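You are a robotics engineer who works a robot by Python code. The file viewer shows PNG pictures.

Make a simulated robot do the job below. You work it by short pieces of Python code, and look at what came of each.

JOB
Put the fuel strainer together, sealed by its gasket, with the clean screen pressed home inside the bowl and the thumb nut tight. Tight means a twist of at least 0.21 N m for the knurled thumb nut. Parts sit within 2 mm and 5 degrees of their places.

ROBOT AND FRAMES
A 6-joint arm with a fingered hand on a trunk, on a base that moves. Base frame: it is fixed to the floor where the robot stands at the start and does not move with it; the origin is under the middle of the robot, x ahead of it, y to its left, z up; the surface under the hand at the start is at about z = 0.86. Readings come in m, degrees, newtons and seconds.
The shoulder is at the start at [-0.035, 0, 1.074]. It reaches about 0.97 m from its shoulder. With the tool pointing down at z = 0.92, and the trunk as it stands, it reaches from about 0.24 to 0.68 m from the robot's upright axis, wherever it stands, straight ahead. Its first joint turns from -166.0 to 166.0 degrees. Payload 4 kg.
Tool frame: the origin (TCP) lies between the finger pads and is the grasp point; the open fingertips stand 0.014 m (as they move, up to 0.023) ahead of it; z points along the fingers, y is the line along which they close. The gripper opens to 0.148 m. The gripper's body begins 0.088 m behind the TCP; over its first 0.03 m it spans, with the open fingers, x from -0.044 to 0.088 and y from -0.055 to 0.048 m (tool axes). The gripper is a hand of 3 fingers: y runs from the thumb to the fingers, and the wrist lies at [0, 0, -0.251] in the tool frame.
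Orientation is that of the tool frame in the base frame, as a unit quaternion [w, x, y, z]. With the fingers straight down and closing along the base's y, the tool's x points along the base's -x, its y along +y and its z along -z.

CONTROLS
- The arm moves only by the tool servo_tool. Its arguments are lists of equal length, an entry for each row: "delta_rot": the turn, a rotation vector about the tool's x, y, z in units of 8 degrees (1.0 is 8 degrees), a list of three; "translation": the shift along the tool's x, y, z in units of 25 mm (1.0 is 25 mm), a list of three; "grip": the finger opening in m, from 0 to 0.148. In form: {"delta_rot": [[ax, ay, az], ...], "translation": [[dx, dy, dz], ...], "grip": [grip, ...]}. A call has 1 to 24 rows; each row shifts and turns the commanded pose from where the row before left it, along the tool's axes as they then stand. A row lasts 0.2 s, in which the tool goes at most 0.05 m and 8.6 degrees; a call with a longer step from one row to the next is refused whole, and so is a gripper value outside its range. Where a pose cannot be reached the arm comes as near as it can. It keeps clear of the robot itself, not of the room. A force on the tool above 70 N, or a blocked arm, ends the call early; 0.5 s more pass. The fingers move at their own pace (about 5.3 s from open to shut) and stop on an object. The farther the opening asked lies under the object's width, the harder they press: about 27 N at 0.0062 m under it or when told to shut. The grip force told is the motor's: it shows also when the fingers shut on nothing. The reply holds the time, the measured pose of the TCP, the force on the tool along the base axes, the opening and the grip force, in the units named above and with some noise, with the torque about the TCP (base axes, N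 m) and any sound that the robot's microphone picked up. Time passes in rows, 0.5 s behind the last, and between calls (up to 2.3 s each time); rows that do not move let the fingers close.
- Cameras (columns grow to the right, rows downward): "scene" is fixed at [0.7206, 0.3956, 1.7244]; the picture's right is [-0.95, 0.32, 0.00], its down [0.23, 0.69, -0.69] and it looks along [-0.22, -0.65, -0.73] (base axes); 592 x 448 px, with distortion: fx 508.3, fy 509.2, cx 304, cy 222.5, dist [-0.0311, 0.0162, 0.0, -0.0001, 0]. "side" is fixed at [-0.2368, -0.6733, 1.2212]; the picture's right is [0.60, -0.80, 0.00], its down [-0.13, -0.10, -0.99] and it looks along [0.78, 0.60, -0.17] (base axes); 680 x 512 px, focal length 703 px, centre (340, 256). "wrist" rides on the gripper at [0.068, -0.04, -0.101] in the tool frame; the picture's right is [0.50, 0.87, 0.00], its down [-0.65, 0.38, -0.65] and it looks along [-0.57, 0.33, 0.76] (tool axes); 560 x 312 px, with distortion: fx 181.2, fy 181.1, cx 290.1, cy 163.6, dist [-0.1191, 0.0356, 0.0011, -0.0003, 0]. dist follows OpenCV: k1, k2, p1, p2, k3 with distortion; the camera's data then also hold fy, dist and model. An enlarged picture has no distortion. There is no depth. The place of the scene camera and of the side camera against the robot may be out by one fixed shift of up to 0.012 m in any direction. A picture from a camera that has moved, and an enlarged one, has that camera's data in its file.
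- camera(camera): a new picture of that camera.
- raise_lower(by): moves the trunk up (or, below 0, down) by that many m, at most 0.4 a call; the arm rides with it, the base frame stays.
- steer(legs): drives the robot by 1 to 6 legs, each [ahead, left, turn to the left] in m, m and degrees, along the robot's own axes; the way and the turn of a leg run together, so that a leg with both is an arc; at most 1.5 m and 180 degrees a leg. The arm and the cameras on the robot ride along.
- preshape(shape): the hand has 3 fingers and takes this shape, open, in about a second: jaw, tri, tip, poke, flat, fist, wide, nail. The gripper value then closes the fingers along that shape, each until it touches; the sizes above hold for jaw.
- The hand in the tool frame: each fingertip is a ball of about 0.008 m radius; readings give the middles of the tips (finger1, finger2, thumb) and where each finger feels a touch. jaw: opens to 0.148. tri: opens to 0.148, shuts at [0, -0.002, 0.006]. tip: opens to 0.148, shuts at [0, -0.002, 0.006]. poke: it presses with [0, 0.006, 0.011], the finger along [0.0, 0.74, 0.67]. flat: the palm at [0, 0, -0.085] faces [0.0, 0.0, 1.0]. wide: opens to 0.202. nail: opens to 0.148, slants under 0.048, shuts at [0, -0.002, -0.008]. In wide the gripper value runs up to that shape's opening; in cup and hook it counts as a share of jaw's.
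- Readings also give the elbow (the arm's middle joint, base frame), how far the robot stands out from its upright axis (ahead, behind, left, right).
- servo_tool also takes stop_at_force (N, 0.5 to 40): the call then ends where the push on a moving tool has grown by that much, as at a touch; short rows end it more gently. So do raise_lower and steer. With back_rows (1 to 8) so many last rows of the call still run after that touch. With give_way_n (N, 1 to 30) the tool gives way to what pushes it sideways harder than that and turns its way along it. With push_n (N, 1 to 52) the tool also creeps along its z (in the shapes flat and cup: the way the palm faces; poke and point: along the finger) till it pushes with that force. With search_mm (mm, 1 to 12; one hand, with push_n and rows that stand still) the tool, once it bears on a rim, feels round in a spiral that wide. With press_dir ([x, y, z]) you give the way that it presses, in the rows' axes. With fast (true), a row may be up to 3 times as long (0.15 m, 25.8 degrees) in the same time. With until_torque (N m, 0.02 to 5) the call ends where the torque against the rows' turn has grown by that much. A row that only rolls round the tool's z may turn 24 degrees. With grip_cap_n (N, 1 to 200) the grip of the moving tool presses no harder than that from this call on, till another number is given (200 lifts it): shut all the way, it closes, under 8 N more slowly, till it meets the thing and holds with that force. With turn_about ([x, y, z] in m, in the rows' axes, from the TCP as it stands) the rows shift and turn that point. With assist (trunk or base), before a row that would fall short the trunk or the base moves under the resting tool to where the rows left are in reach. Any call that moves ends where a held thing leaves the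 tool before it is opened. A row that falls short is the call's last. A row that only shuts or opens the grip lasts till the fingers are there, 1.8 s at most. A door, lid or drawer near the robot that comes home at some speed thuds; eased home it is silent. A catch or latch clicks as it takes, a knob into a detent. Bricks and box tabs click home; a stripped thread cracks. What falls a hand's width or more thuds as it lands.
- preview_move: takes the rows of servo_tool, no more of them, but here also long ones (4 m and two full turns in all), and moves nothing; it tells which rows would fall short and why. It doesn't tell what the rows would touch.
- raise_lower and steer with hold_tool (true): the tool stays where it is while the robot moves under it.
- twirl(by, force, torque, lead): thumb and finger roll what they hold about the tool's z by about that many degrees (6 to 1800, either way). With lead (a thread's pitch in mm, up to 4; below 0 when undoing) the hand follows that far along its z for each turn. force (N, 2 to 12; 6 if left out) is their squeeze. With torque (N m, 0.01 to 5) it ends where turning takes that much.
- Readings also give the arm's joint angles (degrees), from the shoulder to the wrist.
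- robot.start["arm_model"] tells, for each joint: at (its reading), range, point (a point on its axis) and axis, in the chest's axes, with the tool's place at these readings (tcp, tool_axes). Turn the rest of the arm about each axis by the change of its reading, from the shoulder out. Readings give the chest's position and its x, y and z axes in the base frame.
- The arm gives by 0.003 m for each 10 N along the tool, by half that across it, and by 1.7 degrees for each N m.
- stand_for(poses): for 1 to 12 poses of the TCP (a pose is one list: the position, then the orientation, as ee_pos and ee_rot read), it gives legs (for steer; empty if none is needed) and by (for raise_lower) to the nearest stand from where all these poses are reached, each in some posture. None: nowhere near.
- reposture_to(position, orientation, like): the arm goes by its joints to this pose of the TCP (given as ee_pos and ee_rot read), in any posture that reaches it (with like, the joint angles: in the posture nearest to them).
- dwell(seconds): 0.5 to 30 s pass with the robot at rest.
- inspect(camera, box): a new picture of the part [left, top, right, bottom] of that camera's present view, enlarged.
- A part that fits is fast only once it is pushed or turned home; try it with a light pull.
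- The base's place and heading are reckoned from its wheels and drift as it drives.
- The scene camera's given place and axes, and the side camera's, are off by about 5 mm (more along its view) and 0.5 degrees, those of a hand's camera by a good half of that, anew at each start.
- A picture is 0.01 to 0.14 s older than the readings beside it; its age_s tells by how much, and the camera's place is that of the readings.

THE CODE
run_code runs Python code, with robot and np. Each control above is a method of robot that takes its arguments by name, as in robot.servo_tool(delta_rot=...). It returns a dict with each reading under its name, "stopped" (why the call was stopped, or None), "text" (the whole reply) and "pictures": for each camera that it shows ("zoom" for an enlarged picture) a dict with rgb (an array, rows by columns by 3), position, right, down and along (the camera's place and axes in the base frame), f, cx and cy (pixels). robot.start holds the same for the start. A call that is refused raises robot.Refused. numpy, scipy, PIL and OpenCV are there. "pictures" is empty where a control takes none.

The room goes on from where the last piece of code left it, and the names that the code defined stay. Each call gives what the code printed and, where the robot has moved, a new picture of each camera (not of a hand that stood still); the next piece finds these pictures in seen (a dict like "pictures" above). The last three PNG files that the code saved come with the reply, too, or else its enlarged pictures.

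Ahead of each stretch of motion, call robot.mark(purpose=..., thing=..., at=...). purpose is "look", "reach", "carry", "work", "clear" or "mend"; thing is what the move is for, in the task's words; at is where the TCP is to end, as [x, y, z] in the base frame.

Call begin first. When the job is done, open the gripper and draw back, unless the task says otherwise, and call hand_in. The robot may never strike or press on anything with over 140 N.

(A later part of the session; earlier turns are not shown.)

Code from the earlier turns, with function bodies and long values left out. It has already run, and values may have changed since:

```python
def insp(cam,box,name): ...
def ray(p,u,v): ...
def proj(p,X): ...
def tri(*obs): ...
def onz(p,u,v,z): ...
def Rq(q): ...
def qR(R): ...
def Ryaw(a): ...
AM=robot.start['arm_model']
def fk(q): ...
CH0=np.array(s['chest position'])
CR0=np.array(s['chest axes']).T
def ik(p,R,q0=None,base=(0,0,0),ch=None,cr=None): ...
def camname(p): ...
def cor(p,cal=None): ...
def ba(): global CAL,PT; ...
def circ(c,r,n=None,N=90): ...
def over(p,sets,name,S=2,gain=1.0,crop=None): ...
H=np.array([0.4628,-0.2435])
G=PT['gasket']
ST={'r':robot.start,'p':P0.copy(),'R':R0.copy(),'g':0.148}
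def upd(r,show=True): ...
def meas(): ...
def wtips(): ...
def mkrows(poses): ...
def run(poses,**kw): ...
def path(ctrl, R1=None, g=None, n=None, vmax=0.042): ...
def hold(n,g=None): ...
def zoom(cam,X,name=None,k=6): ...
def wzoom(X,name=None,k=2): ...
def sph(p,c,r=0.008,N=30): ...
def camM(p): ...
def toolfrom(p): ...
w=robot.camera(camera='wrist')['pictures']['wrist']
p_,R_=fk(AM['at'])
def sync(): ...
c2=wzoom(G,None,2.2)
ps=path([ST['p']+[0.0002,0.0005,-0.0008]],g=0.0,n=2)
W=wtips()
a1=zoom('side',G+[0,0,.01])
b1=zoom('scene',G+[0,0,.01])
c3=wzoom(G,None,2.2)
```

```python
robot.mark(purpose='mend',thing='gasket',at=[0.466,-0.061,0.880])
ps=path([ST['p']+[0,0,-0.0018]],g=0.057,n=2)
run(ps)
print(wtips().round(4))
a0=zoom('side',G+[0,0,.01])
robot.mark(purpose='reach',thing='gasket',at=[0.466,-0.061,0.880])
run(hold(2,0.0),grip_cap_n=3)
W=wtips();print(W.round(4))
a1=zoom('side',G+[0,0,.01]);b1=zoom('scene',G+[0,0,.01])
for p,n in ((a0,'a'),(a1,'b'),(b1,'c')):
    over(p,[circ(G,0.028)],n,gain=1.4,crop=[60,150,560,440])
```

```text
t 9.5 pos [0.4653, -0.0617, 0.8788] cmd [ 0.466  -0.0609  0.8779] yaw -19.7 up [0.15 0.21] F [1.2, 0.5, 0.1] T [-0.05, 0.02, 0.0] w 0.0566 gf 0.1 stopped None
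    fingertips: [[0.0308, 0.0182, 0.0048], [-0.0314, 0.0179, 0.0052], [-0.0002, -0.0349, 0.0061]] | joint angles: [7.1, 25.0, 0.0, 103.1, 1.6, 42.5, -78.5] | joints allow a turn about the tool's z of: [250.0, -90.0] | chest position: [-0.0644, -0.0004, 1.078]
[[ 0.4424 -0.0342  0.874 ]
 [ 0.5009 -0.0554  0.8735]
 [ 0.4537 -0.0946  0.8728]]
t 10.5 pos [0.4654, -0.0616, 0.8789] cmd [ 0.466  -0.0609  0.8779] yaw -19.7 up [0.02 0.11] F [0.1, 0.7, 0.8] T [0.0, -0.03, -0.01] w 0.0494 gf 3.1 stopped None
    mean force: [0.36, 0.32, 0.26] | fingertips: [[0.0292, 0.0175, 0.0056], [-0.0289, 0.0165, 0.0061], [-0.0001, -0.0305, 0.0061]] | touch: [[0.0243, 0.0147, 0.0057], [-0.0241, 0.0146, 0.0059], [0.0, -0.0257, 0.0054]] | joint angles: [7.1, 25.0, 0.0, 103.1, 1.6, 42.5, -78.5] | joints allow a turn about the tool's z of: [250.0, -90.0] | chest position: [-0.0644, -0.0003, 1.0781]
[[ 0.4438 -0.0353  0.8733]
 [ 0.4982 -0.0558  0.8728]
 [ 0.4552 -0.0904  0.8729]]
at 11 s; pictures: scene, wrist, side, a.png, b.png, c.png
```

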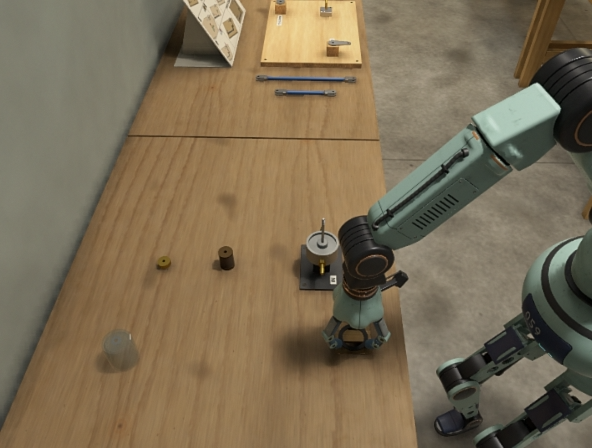

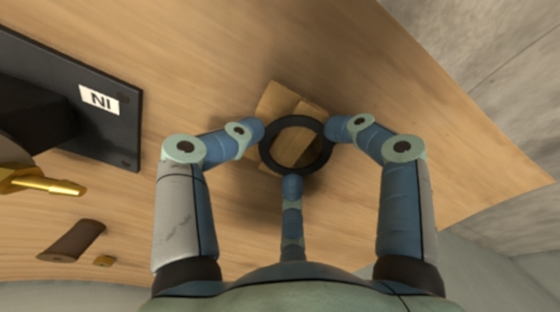

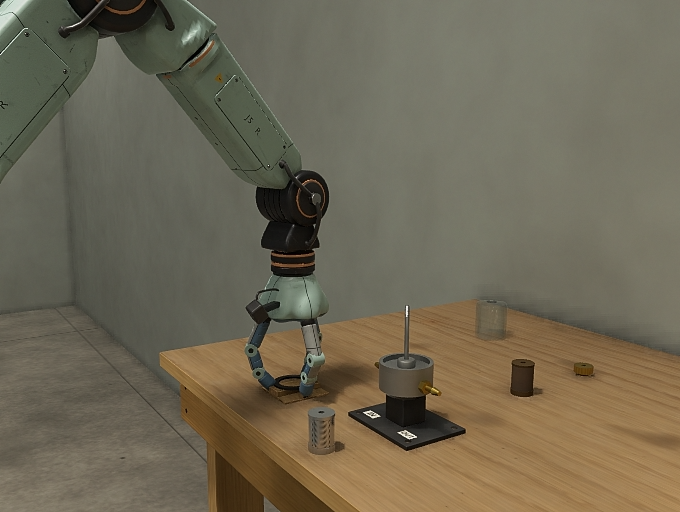

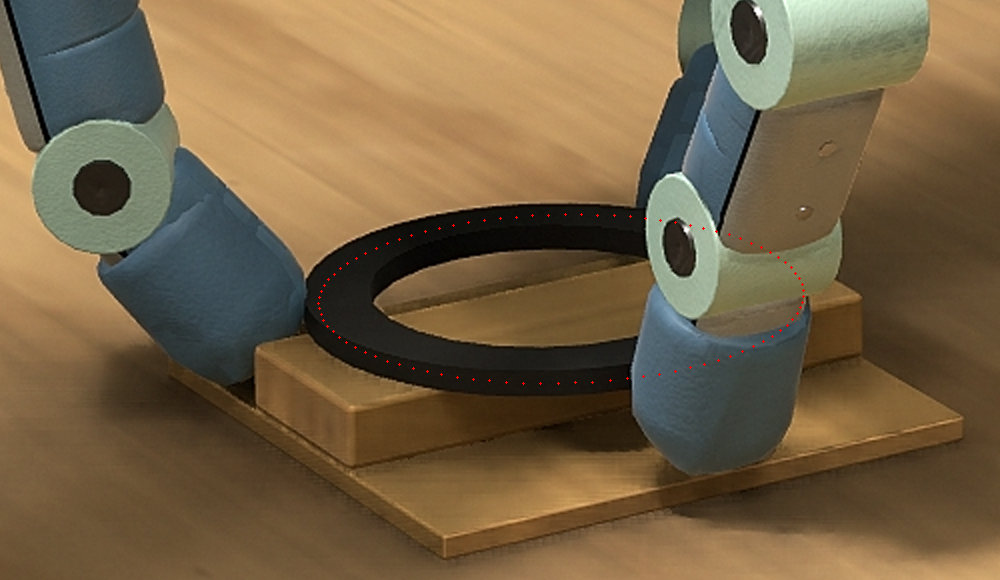

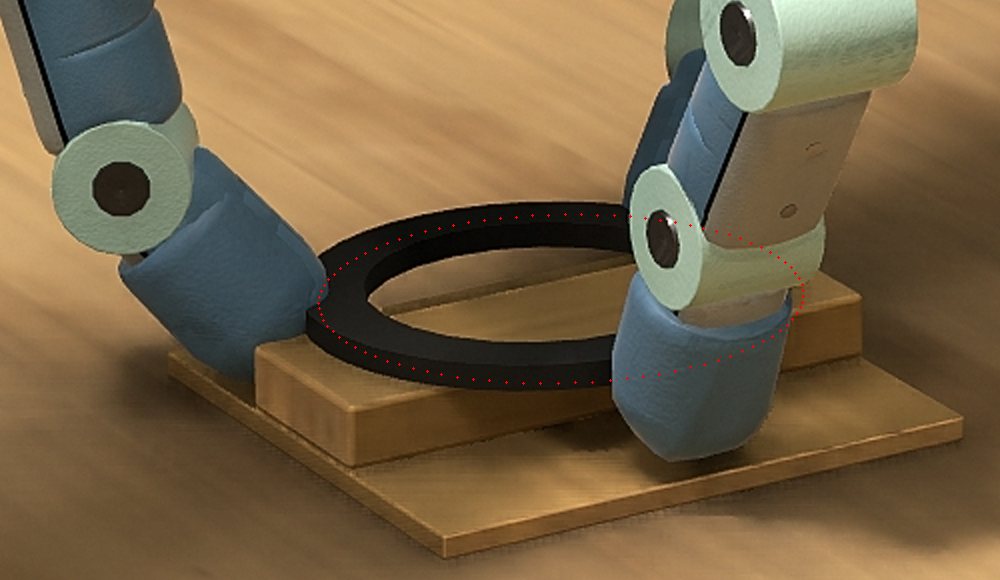

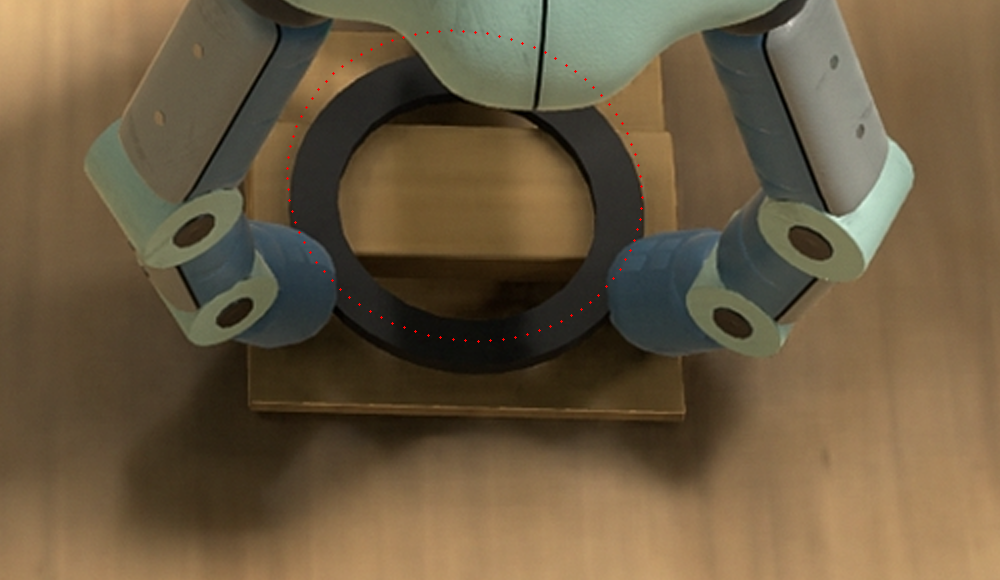

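```python
g0=ST['p'][:2].copy();h0=np.array([0.4624,-0.2452])
ps=path([[*g0,1.0],[*g0,1.12],[*h0,1.12],[*h0,1.10],[*h0,1.06],[*h0,1.02],[*h0,0.964]],n=18)
for p,_,_ in ps: print((np.linalg.norm(p[:2]-h0)*1000).round(1),p[2].round(4),end=' ; ')
ok=all(p[2]>1.037 for p,_,_ in ps if 0.008<np.linalg.norm(p[:2]-h0)<0.08)
print(ok)
if ok:
    robot.mark(purpose='carry',thing='gasket',at=[0.4624,-0.2452,0.958])
    run(ps)
    W=wtips();print(W.round(4))
    HC=np.array([*H,0.95])
    a1=zoom('side',HC,'a');b1=zoom('scene',HC,'b');c4=wzoom(HC,'c',2.5)
```

```text
184.3 0.8818 ; 184.3 0.8929 ; 184.0 0.9102 ; 182.8 0.9329 ; 179.5 0.96 ; 172.3 0.9899 ; 159.1 1.0207 ; 138.5 1.0493 ; 110.8 1.0724 ; 77.8 1.087 ; 42.8 1.0897 ; 13.8 1.0745 ; 2.5 1.0462 ; 0.3 1.0191 ; 0.0 0.9963 ; 0.0 0.979 ; 0.0 0.9679 ; 0.0 0.964 ; True
t 11.7 pos [0.4652, -0.0617, 0.9438] cmd [ 0.4624 -0.2452  0.964 ] yaw -19.8 up [-0.09  0.13] F [0.3, 0.6, 0.4] T [0.0, 0.03, -0.01] w 0.0369 gf 0.0 stopped stopped in row 5: the held thing left the tool; the commanded pose is now the measured one
    fingertips: [[0.0227, 0.0134, 0.0061], [-0.0232, 0.0131, 0.0065], [0.0003, -0.026, 0.0063]] | joint angles: [7.5, 19.0, 0.0, 100.7, 1.5, 50.5, -78.6] | joints allow a turn about the tool's z of: [250.0, -90.0] | chest position: [-0.0647, -0.0005, 1.078] | stopped in row 5: the held thing left the tool; the commanded pose is now the measured one
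[[ 0.4484 -0.0414  0.9376]
 [ 0.4915 -0.0573  0.9373]
 [ 0.4561 -0.0861  0.9375]]
at 12 s; pictures: scene, wrist, side, a.png, b.png, c.png
```

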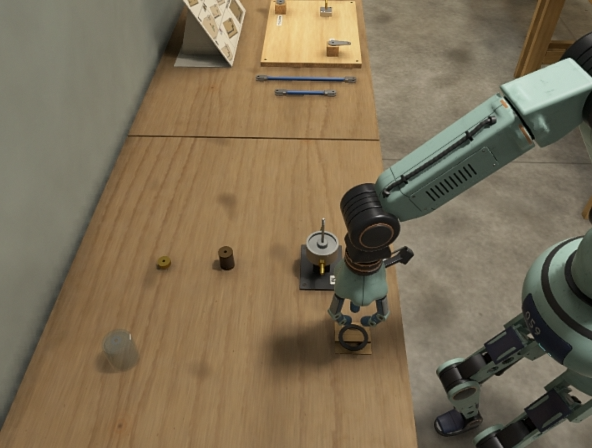

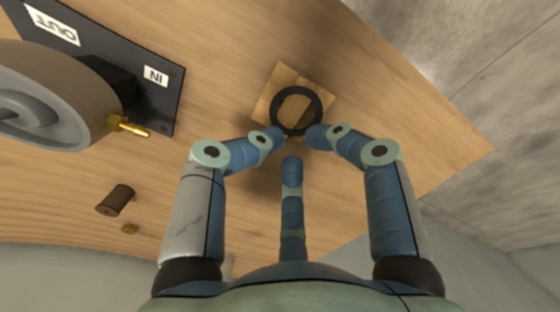

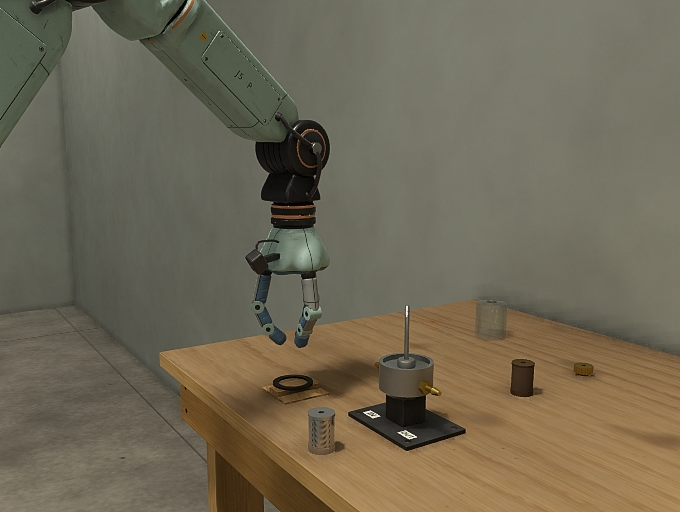

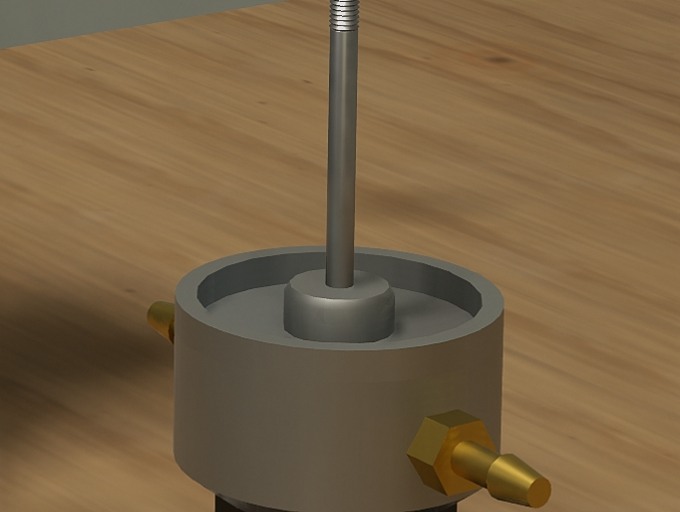

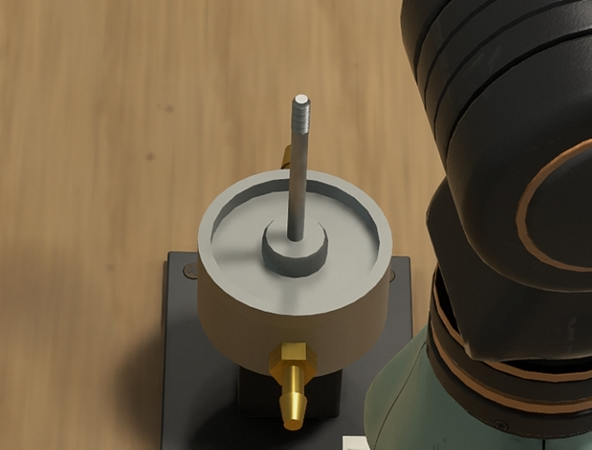

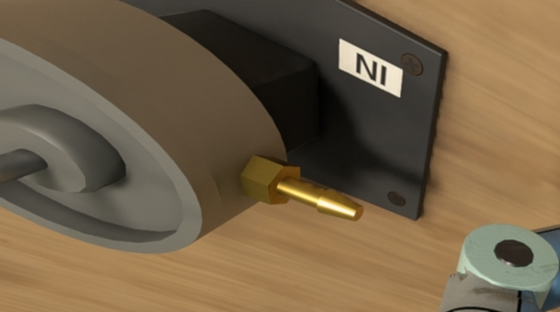

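```python
a1=zoom('side',G+[0,0,.03]);b1=zoom('scene',G+[0,0,.01]);c4=wzoom(G,None,3)
for p,n in ((a1,'a'),(b1,'b'),(c4,'c')):
    over(p,[circ(G,0.028),np.array([PT[k] for k in ('g1','g2','g3')])]+[sph(p,w) for w in wtips()],n,gain=1.4)
print(ST['r']['text'])
```

```text
time: 11.7
ee_pos: [0.4652, -0.0617, 0.9438]
ee_rot: [0.001, 0.172, 0.985, -0.001]
contact_force: [0.3, 0.6, 0.4]
ft_torque: [0.0, 0.03, -0.01]
grip_width: 0.0369
grasp_force: 0.0
shape: tip
fingertips: [[0.0227, 0.0134, 0.0061], [-0.0232, 0.0131, 0.0065], [0.0003, -0.026, 0.0063]]
joint angles: [7.5, 19.0, 0.0, 100.7, 1.5, 50.5, -78.6]
elbow: [0.179, -0.0207, 1.386]
joints allow a turn about the tool's z of: [250.0, -90.0]
trunk travel left (down, up): [-0.226, 0.091]
robot x, y, heading: [0.0007, -0.0024, -0.1]
stands out: [0.532, 0.302, 0.365, 0.26]
chest position: [-0.0647, -0.0005, 1.078]
chest axes: [[0.9858, 0.0, -0.168], [0.0, 1.0, 0.0001], [0.168, -0.0001, 0.9858]]
stopped in row 5: the held thing left the tool; the commanded pose is now the measured one
at 13 s; pictures: a.png, b.png, c.png
```

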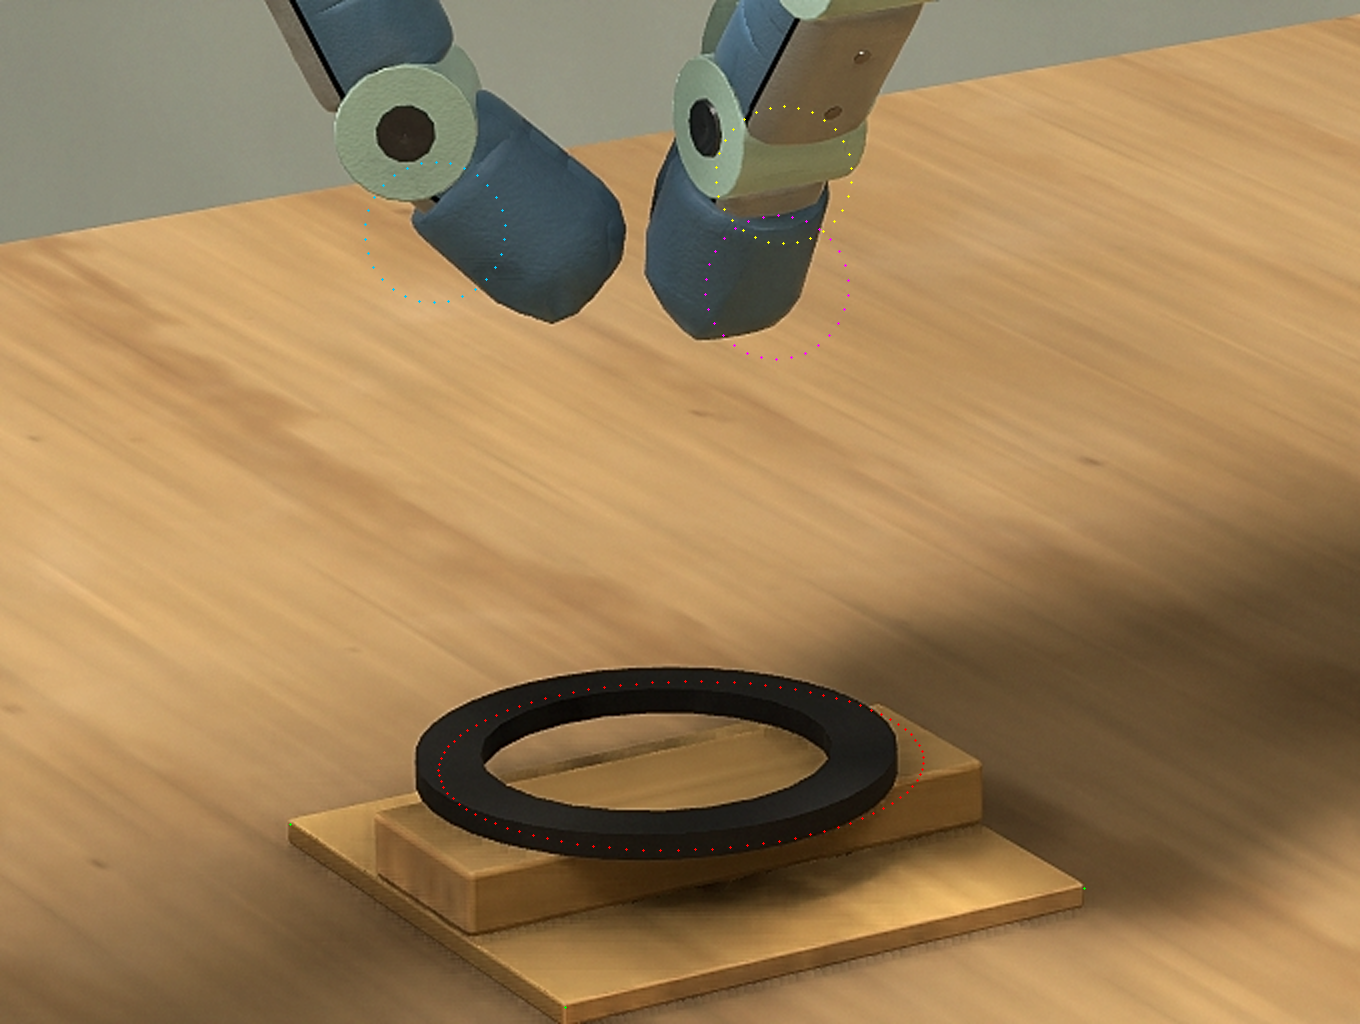

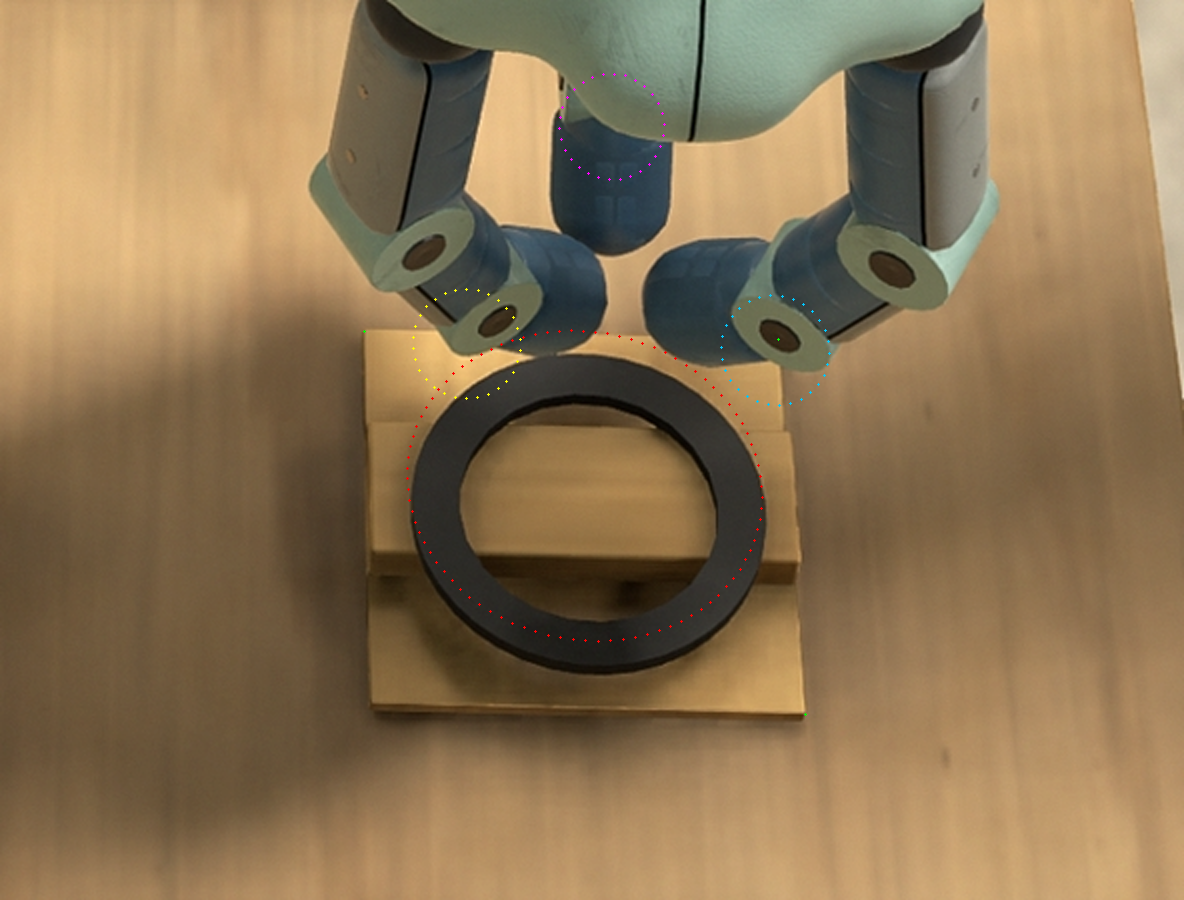

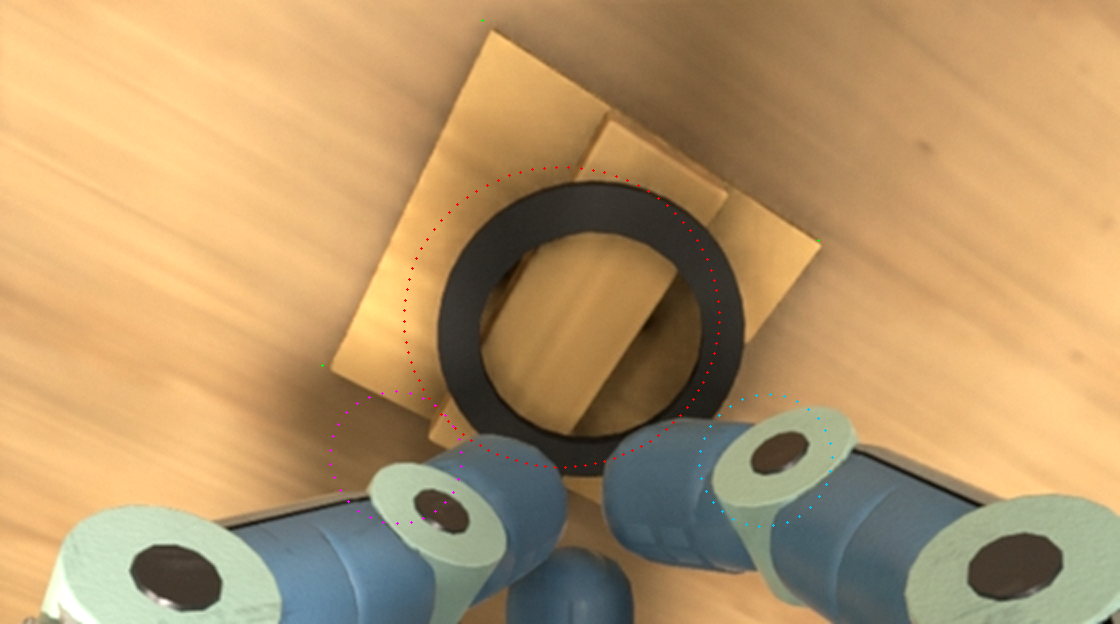

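```python
G2=tri((cor(a1),656.5/2,750/2),(cor(b1),588.5/2,510/2));print(G2)
G2=G2[0]
robot.mark(purpose='mend',thing='gasket',at=[float(G2[0]),float(G2[1]),0.877])
ST['R']=Ryaw(-19.8)
r=run(path([[*G2[:2],0.896]],g=0.066,n=9),grip_cap_n=10)
if r['grip_width']>0.063:
    ps=path([[*G2[:2],0.878]],n=5)
    run(ps+[ps[-1]]*3)
    print(wtips().round(4))
a1=zoom('side',G+[0,0,.01]);b1=zoom('scene',G+[0,0,.01]);c5=wzoom(G,None,2.2);print(toolfrom(c5)[0])
for p,n in ((a1,'a'),(b1,'b')):
    over(p,[circ(G,0.028)],n,gain=1.4,crop=[60,150,560,440])
```

```text
(array([ 0.4662, -0.0587,  0.8741]), [array([-0.,  0., -0.]), array([ 0., -0.,  0.])])
t 15.1 pos [0.4673, -0.0598, 0.8949] cmd [ 0.4662 -0.0587  0.896 ] yaw -19.8 up [0. 0.] F [0.0, -0.2, 1.2] T [0.02, 0.02, -0.02] w 0.0652 gf 0.0 stopped None
    fingertips: [[0.0352, 0.0204, 0.0063], [-0.0368, 0.0207, 0.0062], [-0.0011, -0.0403, 0.0056]] | joint angles: [7.0, 23.5, 0.0, 102.5, 1.5, 44.4, -78.3] | joints allow a turn about the tool's z of: [250.0, -90.0] | chest position: [-0.0644, -0.0004, 1.0781]
t 16.7 pos [0.4661, -0.0591, 0.8774] cmd [ 0.4662 -0.0587  0.878 ] yaw -19.8 up [ 0.11 -0.02] F [0.0, 0.7, 2.2] T [0.06, 0.09, 0.02] w 0.0653 gf 0.0 stopped None
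    mean force: [-0.07, -0.08, 2.27] | fingertips: [[0.0352, 0.0204, 0.0063], [-0.0368, 0.0207, 0.0062], [-0.0011, -0.0403, 0.0056]] | touch: [[0.0345, 0.0234, 0.015], -, -] | joint angles: [7.0, 25.3, 0.0, 102.9, 1.7, 42.3, -78.5] | joints allow a turn about the tool's z of: [250.0, -90.0] | chest position: [-0.0645, -0.0004, 1.0781]
[[ 0.4399 -0.028   0.8712]
 [ 0.5077 -0.0521  0.8711]
 [ 0.4535 -0.0974  0.8718]]
[ 0.46684324 -0.05968946  0.8789717 ]
at 17 s; pictures: scene, wrist, side, a.png, b.png
```

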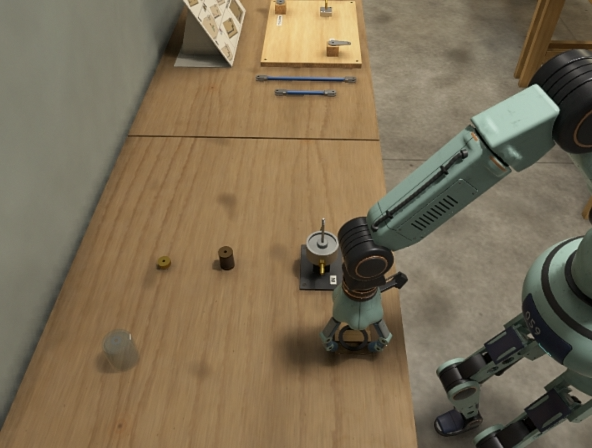

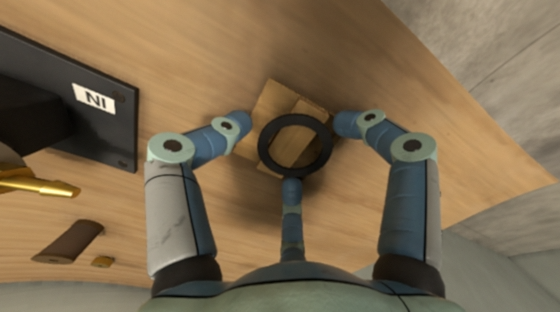

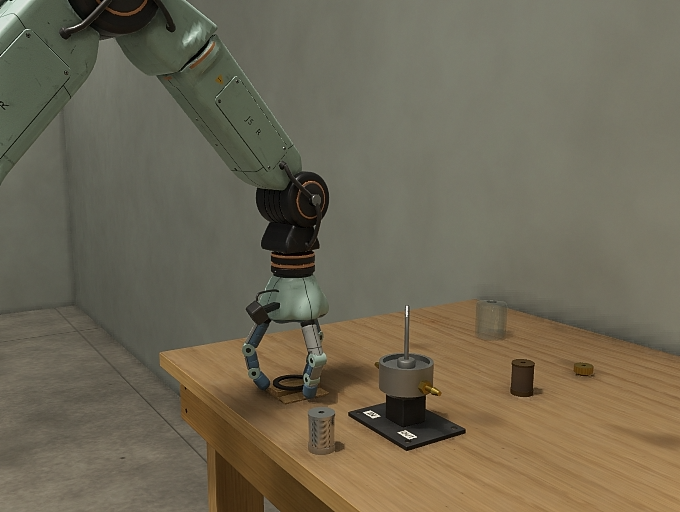

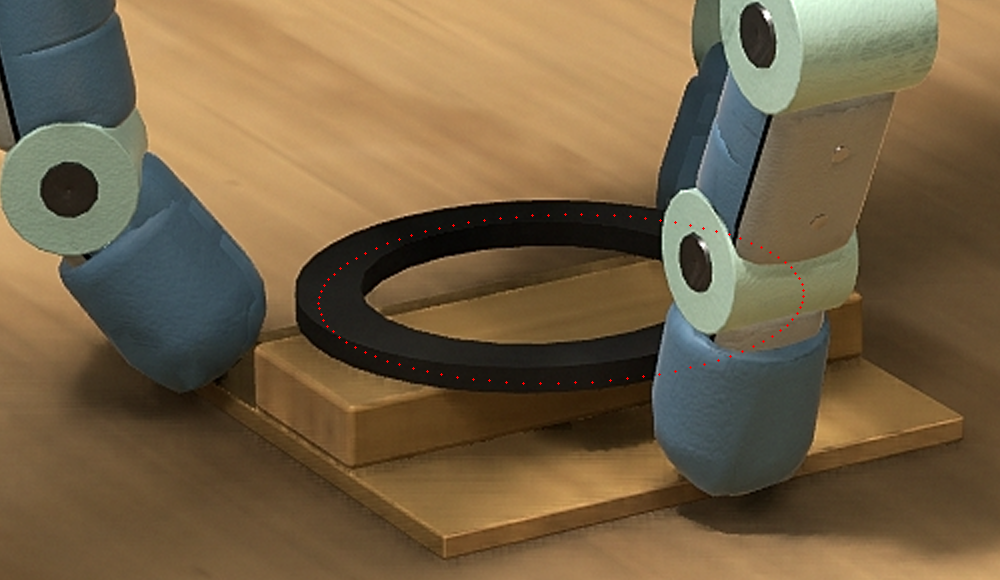

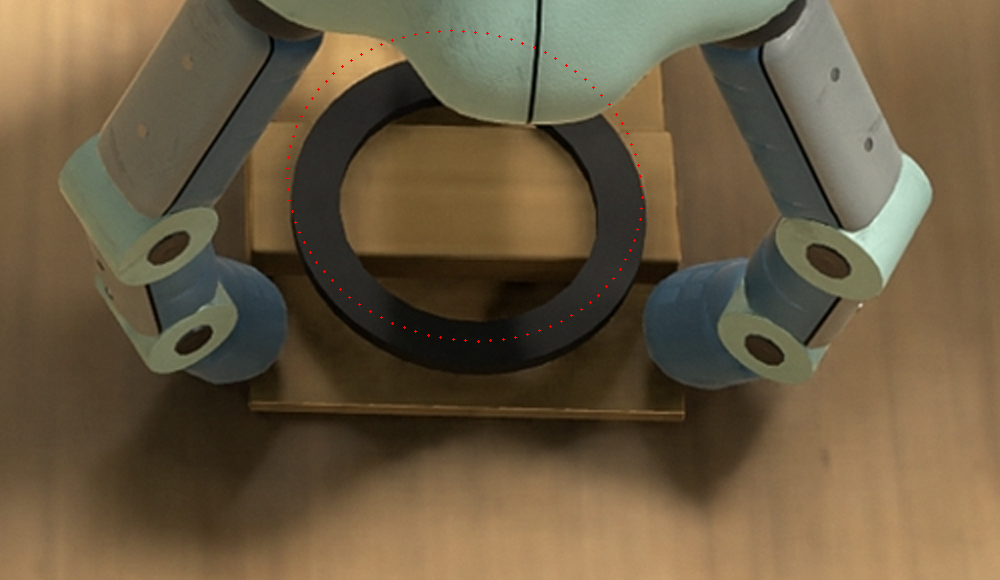

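```python
robot.mark(purpose='reach',thing='gasket',at=[0.4662,-0.0587,0.878])
run(hold(3,0.0528))
print(wtips().round(4))
a1=zoom('side',G+[0,0,.01]);b1=zoom('scene',G+[0,0,.01]);c5=wzoom(G,None,4);print(toolfrom(c5)[0])
for p,n in ((a1,'a'),(b1,'b')):
    over(p,[circ(G,0.028)],n,gain=1.6,crop=[60,150,560,440])
over(c5,[],'c',gain=1.6)
```

```text
t 18.4 pos [0.4661, -0.0591, 0.8773] cmd [ 0.4662 -0.0587  0.878 ] yaw -19.7 up [-0.11  0.02] F [-0.8, 0.1, 2.2] T [0.02, -0.01, 0.02] w 0.0512 gf 1.7 stopped None
    mean force: [0.17, 0.43, 1.93] | fingertips: [[0.0288, 0.0172, 0.0053], [-0.0284, 0.0165, 0.0066], [-0.0009, -0.0312, 0.0051]] | touch: [[0.0248, 0.0155, 0.0077], [-0.0253, 0.015, 0.009], [-0.0022, -0.0249, 0.005]] | joint angles: [7.0, 25.2, 0.0, 103.0, 1.6, 42.1, -78.3] | joints allow a turn about the tool's z of: [250.0, -90.0] | chest position: [-0.0646, -0.0004, 1.0781]
[[ 0.4448 -0.0332  0.8719]
 [ 0.4984 -0.0531  0.8708]
 [ 0.4564 -0.0888  0.8722]]
[ 0.46747449 -0.05895605  0.87980597]
at 18 s; pictures: scene, wrist, side, a.png, b.png, c.png
```

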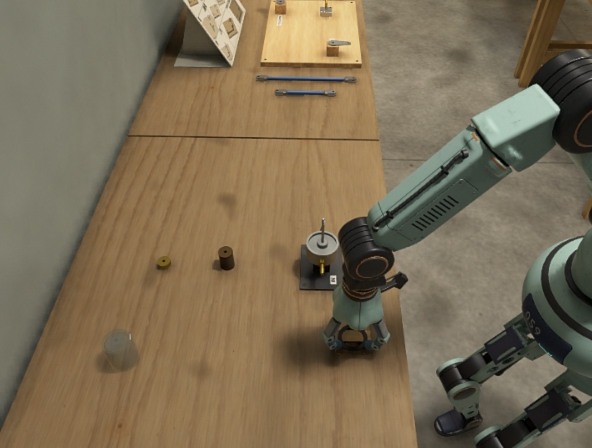

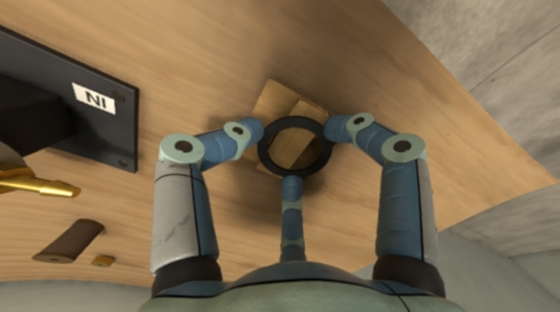

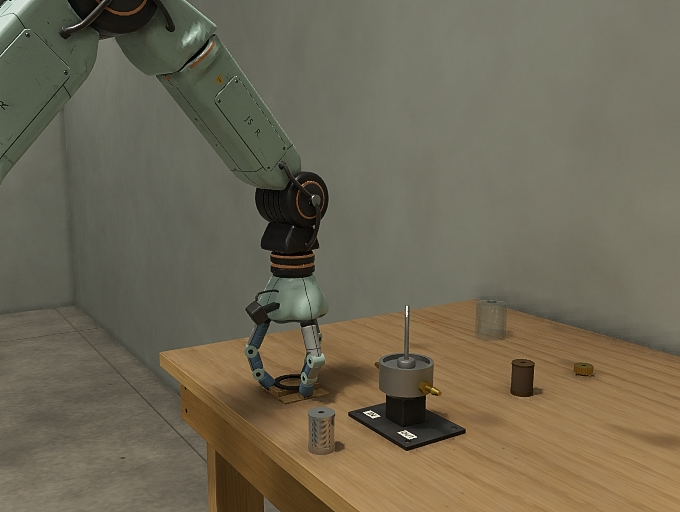

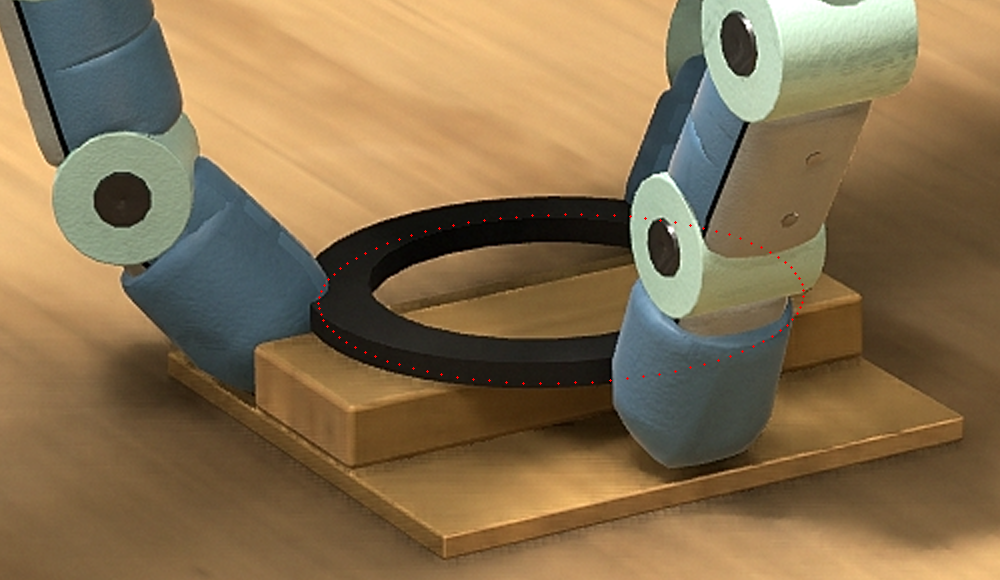

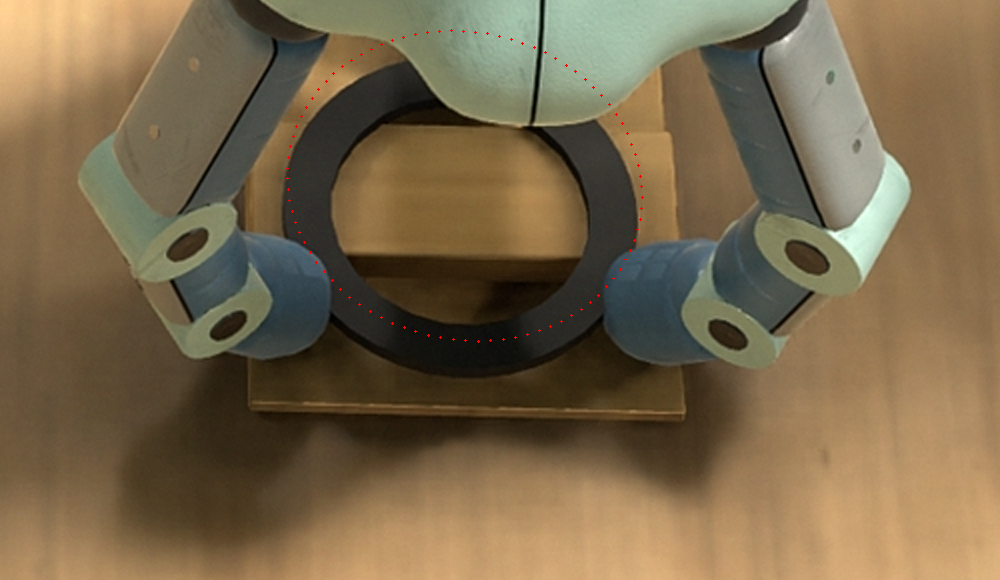

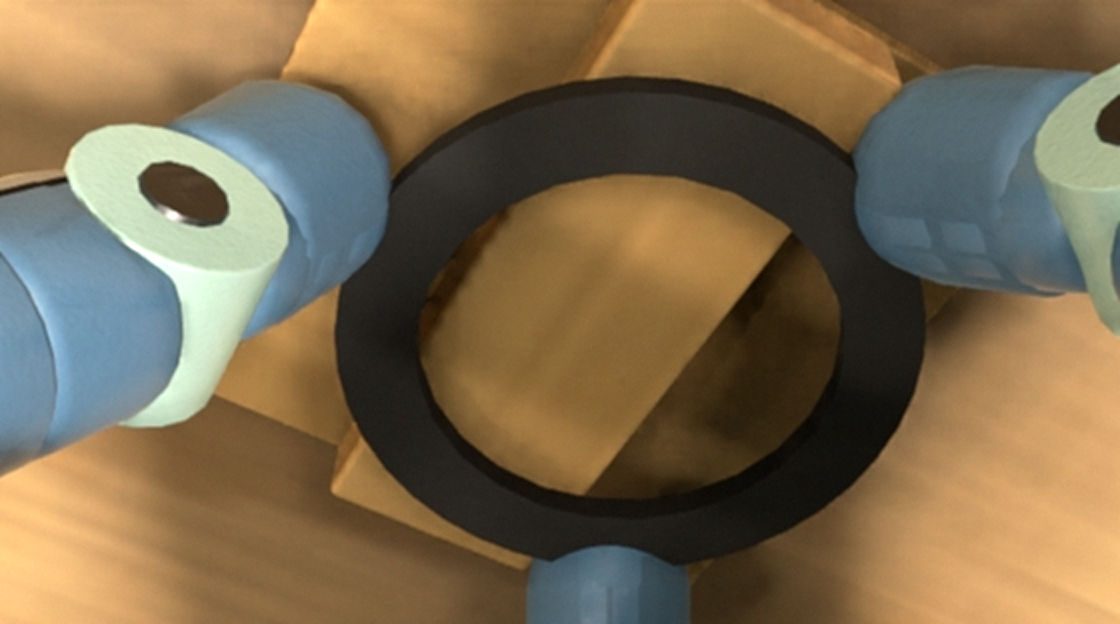

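```python
robot.mark(purpose='carry',thing='gasket',at=[0.4624,-0.2452,0.958])
ps=path([ST['p']+[0,0,0.005]],n=4)
run(ps)
a0=zoom('side',G+[0,0,.01])
upd(robot.dwell(seconds=1.0))
a1=zoom('side',G+[0,0,.01]);b1=zoom('scene',G+[0,0,.01])
for p,n in ((a0,'a'),(a1,'b'),(b1,'c')):
    over(p,[circ(G,0.028)],n,gain=1.6,crop=[60,130,560,440])
```

```text
t 19.7 pos [0.4672, -0.0605, 0.8834] cmd [ 0.4662 -0.0587  0.883 ] yaw -19.7 up [-0.11  0.02] F [0.2, -0.4, 0.5] T [0.03, 0.02, 0.0] w 0.0506 gf 0.7 stopped None
    fingertips: [[0.0295, 0.017, 0.006], [-0.0304, 0.0171, 0.0059], [0.0003, -0.032, 0.0065]] | touch: [[0.0232, 0.0153, 0.0062], [-0.0233, 0.0135, 0.0061], [-0.0026, -0.0255, 0.0053]] | joint angles: [7.0, 24.7, 0.0, 102.9, 1.5, 42.8, -78.3] | joints allow a turn about the tool's z of: [250.0, -90.0] | chest position: [-0.0644, -0.0004, 1.0781]
t 20.7 pos [0.4671, -0.0605, 0.8833] cmd [ 0.4662 -0.0587  0.883 ] yaw -19.7 up [0. 0.] F [0.3, -0.5, 0.6] T [0.0, -0.02, -0.02] w 0.0511 gf 0.9 stopped None
    mean force: [-0.04, -0.06, -0.1] | fingertips: [[0.0292, 0.0172, 0.0051], [-0.0304, 0.0171, 0.0059], [-0.0005, -0.0335, 0.006]] | touch: [-, [-0.0224, 0.0146, 0.0068], -] | joint angles: [7.0, 24.7, 0.0, 102.9, 1.5, 42.8, -78.3] | chest position: [-0.0644, -0.0004, 1.0781]
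at 21 s; pictures: scene, wrist, side, a.png, b.png, c.png
```

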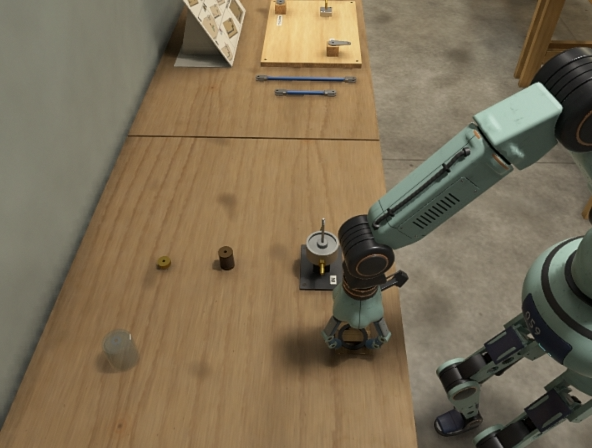

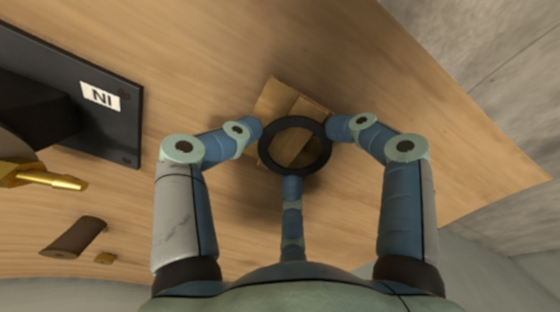

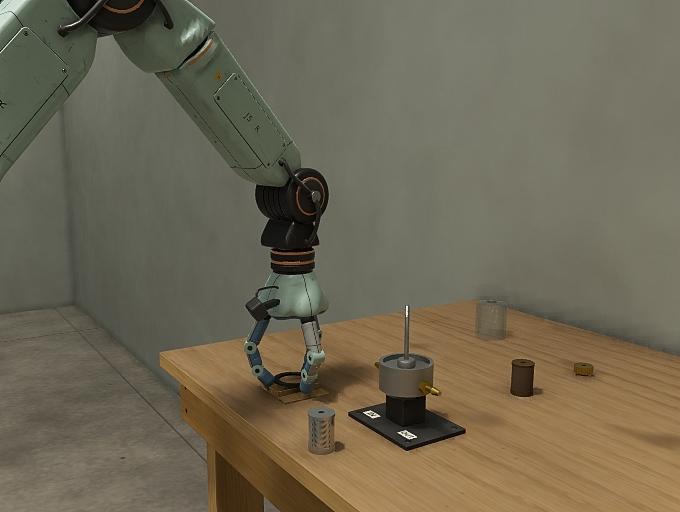

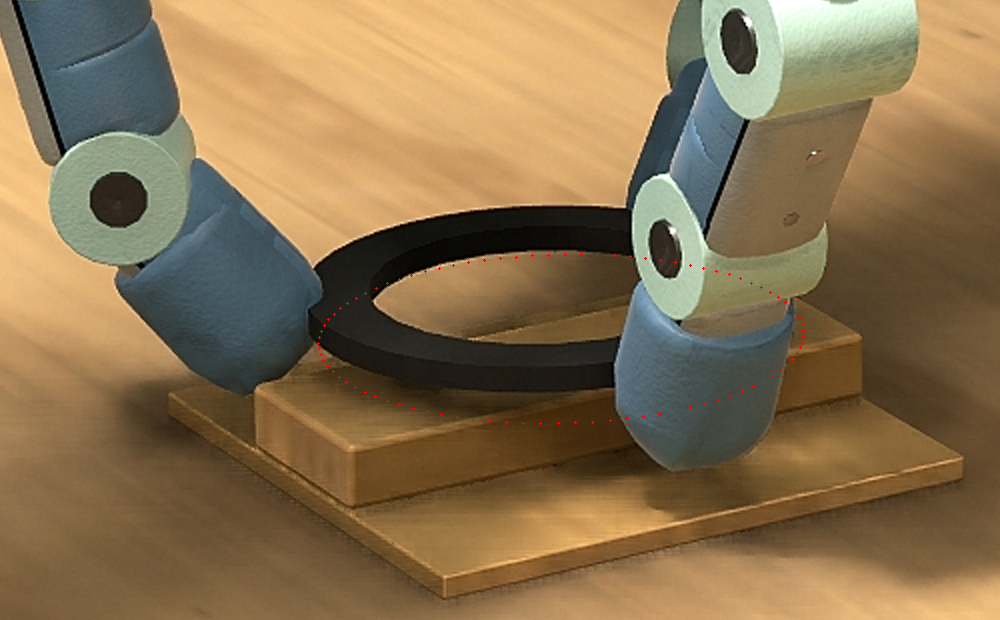

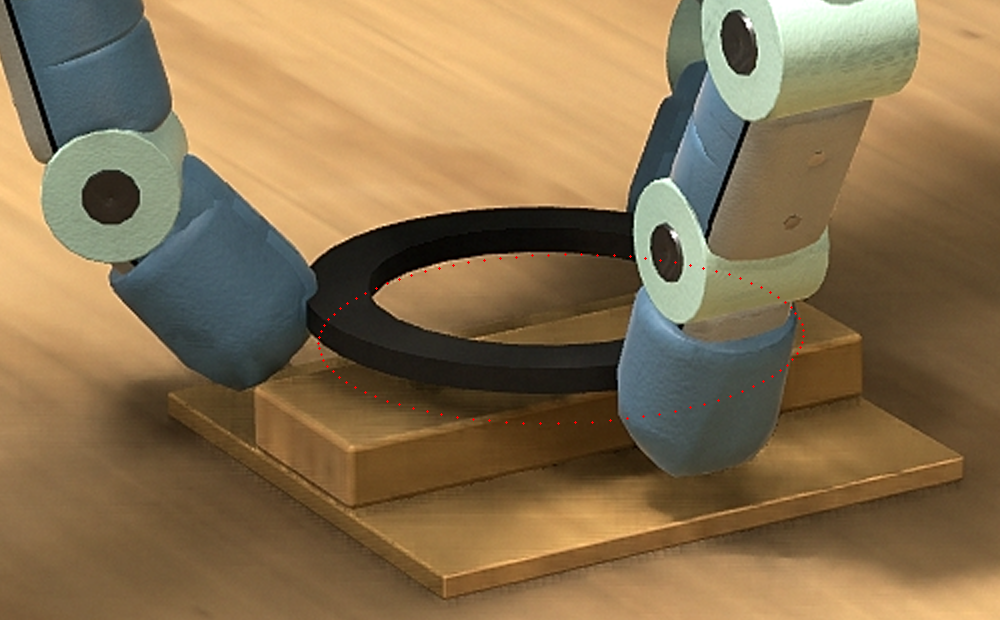

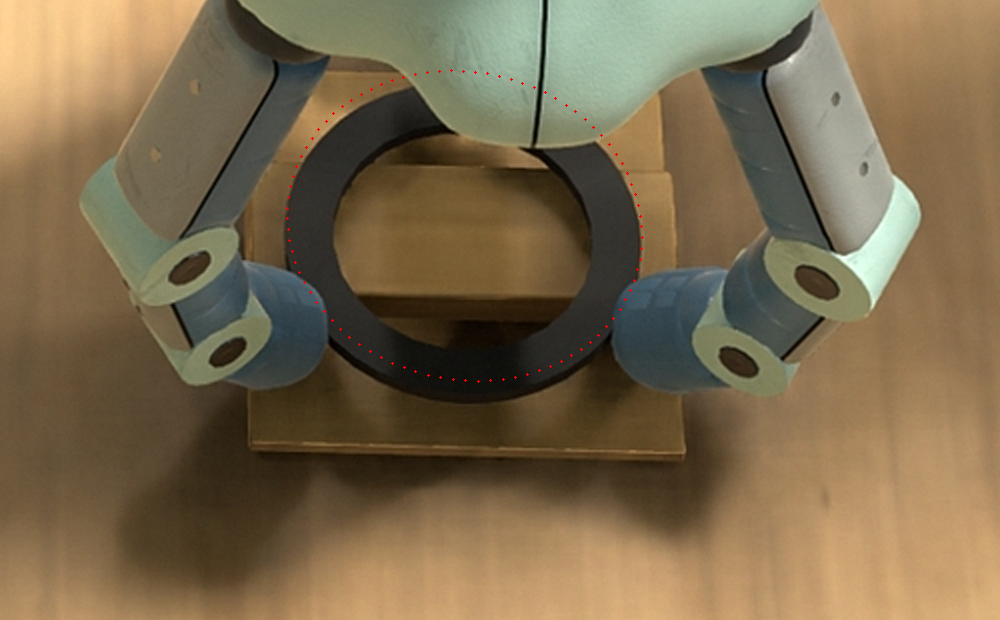

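```python
a2=zoom('side',G+[0,0,.01])
over(a2,[circ(G,0.028)],'a',gain=1.6,crop=[60,130,560,440])
def edges_col(p,u,v0,v1,th=70):
    c=p['rgb'][v0:v1,u-3:u+4,0].astype(float).mean(1);i=np.where(np.diff(np.sign(c-th))!=0)[0]
    return (v0+i+(th-c[i])/(c[i+1]-c[i])).round(1)
for p in (a0,a1,a2): print(edges_col(p,330,215,340),edges_col(p,260,215,340))
```

```text
[232.5 255.4 276.3 291.8 295.  295.  300.5] [241.9 269.3 290.6 336.1]
[232.9 255.8 276.  276.  291.7 301.2] [240.6 267.5 289.3 335.9]
[232.9 255.8 275.8 291.7 301.2] [240.6 267.5 289.3 335.9]
at 21 s; pictures: a.png
```

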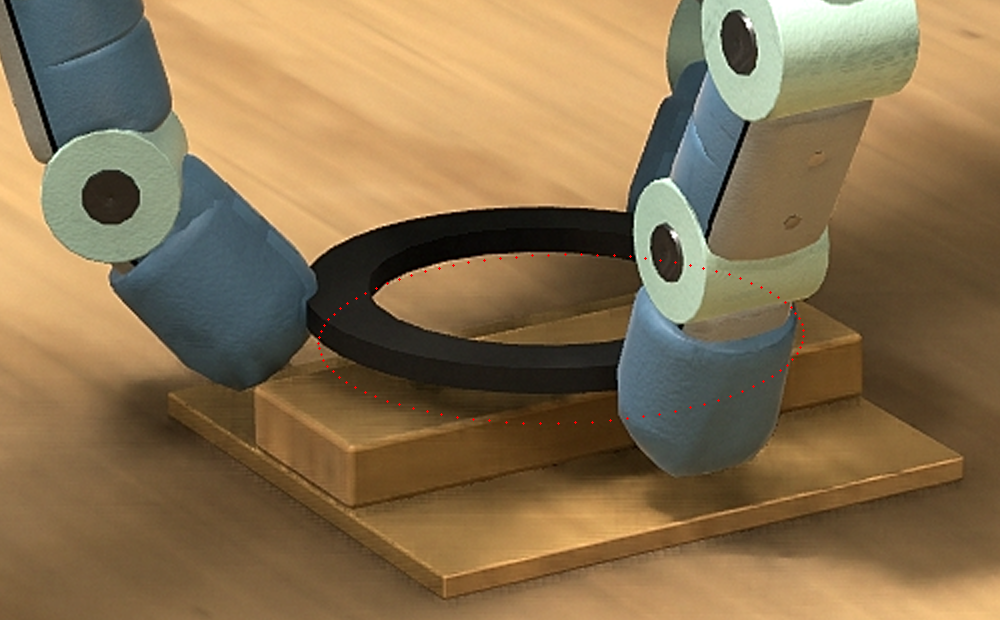

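```python
upd(robot.dwell(seconds=3.0))
a3=zoom('side',G+[0,0,.01])
over(a3,[circ(G,0.028)],'a',gain=1.6,crop=[60,130,560,440])
for p in (a2,a3): print(edges_col(p,330,215,340),edges_col(p,260,215,340))
```

```text
t 23.7 pos [0.4671, -0.0605, 0.8833] cmd [ 0.4662 -0.0587  0.883 ] yaw -19.7 up [0. 0.] F [0.2, 0.1, 0.4] T [0.03, -0.03, -0.02] w 0.0503 gf 0.7 stopped None
    mean force: [0.16, 0.1, -0.31] | fingertips: [[0.0294, 0.0165, 0.0059], [-0.0304, 0.0171, 0.0059], [0.0002, -0.0315, 0.0062]] | touch: [[0.0226, 0.0145, 0.0061], [-0.0237, 0.0141, 0.0059], [-0.0019, -0.0252, 0.006]] | joint angles: [7.0, 24.7, 0.0, 102.9, 1.5, 42.8, -78.3] | chest position: [-0.0644, -0.0004, 1.0781]
[232.9 255.8 275.8 291.7 301.2] [240.6 267.5 289.3 335.9]
[234.9 257.7 276.  276.  292.  300.8 301.1 302.1] [244.6 271.7 292.7 336. ]
at 24 s; pictures: scene, wrist, side, a.png
```

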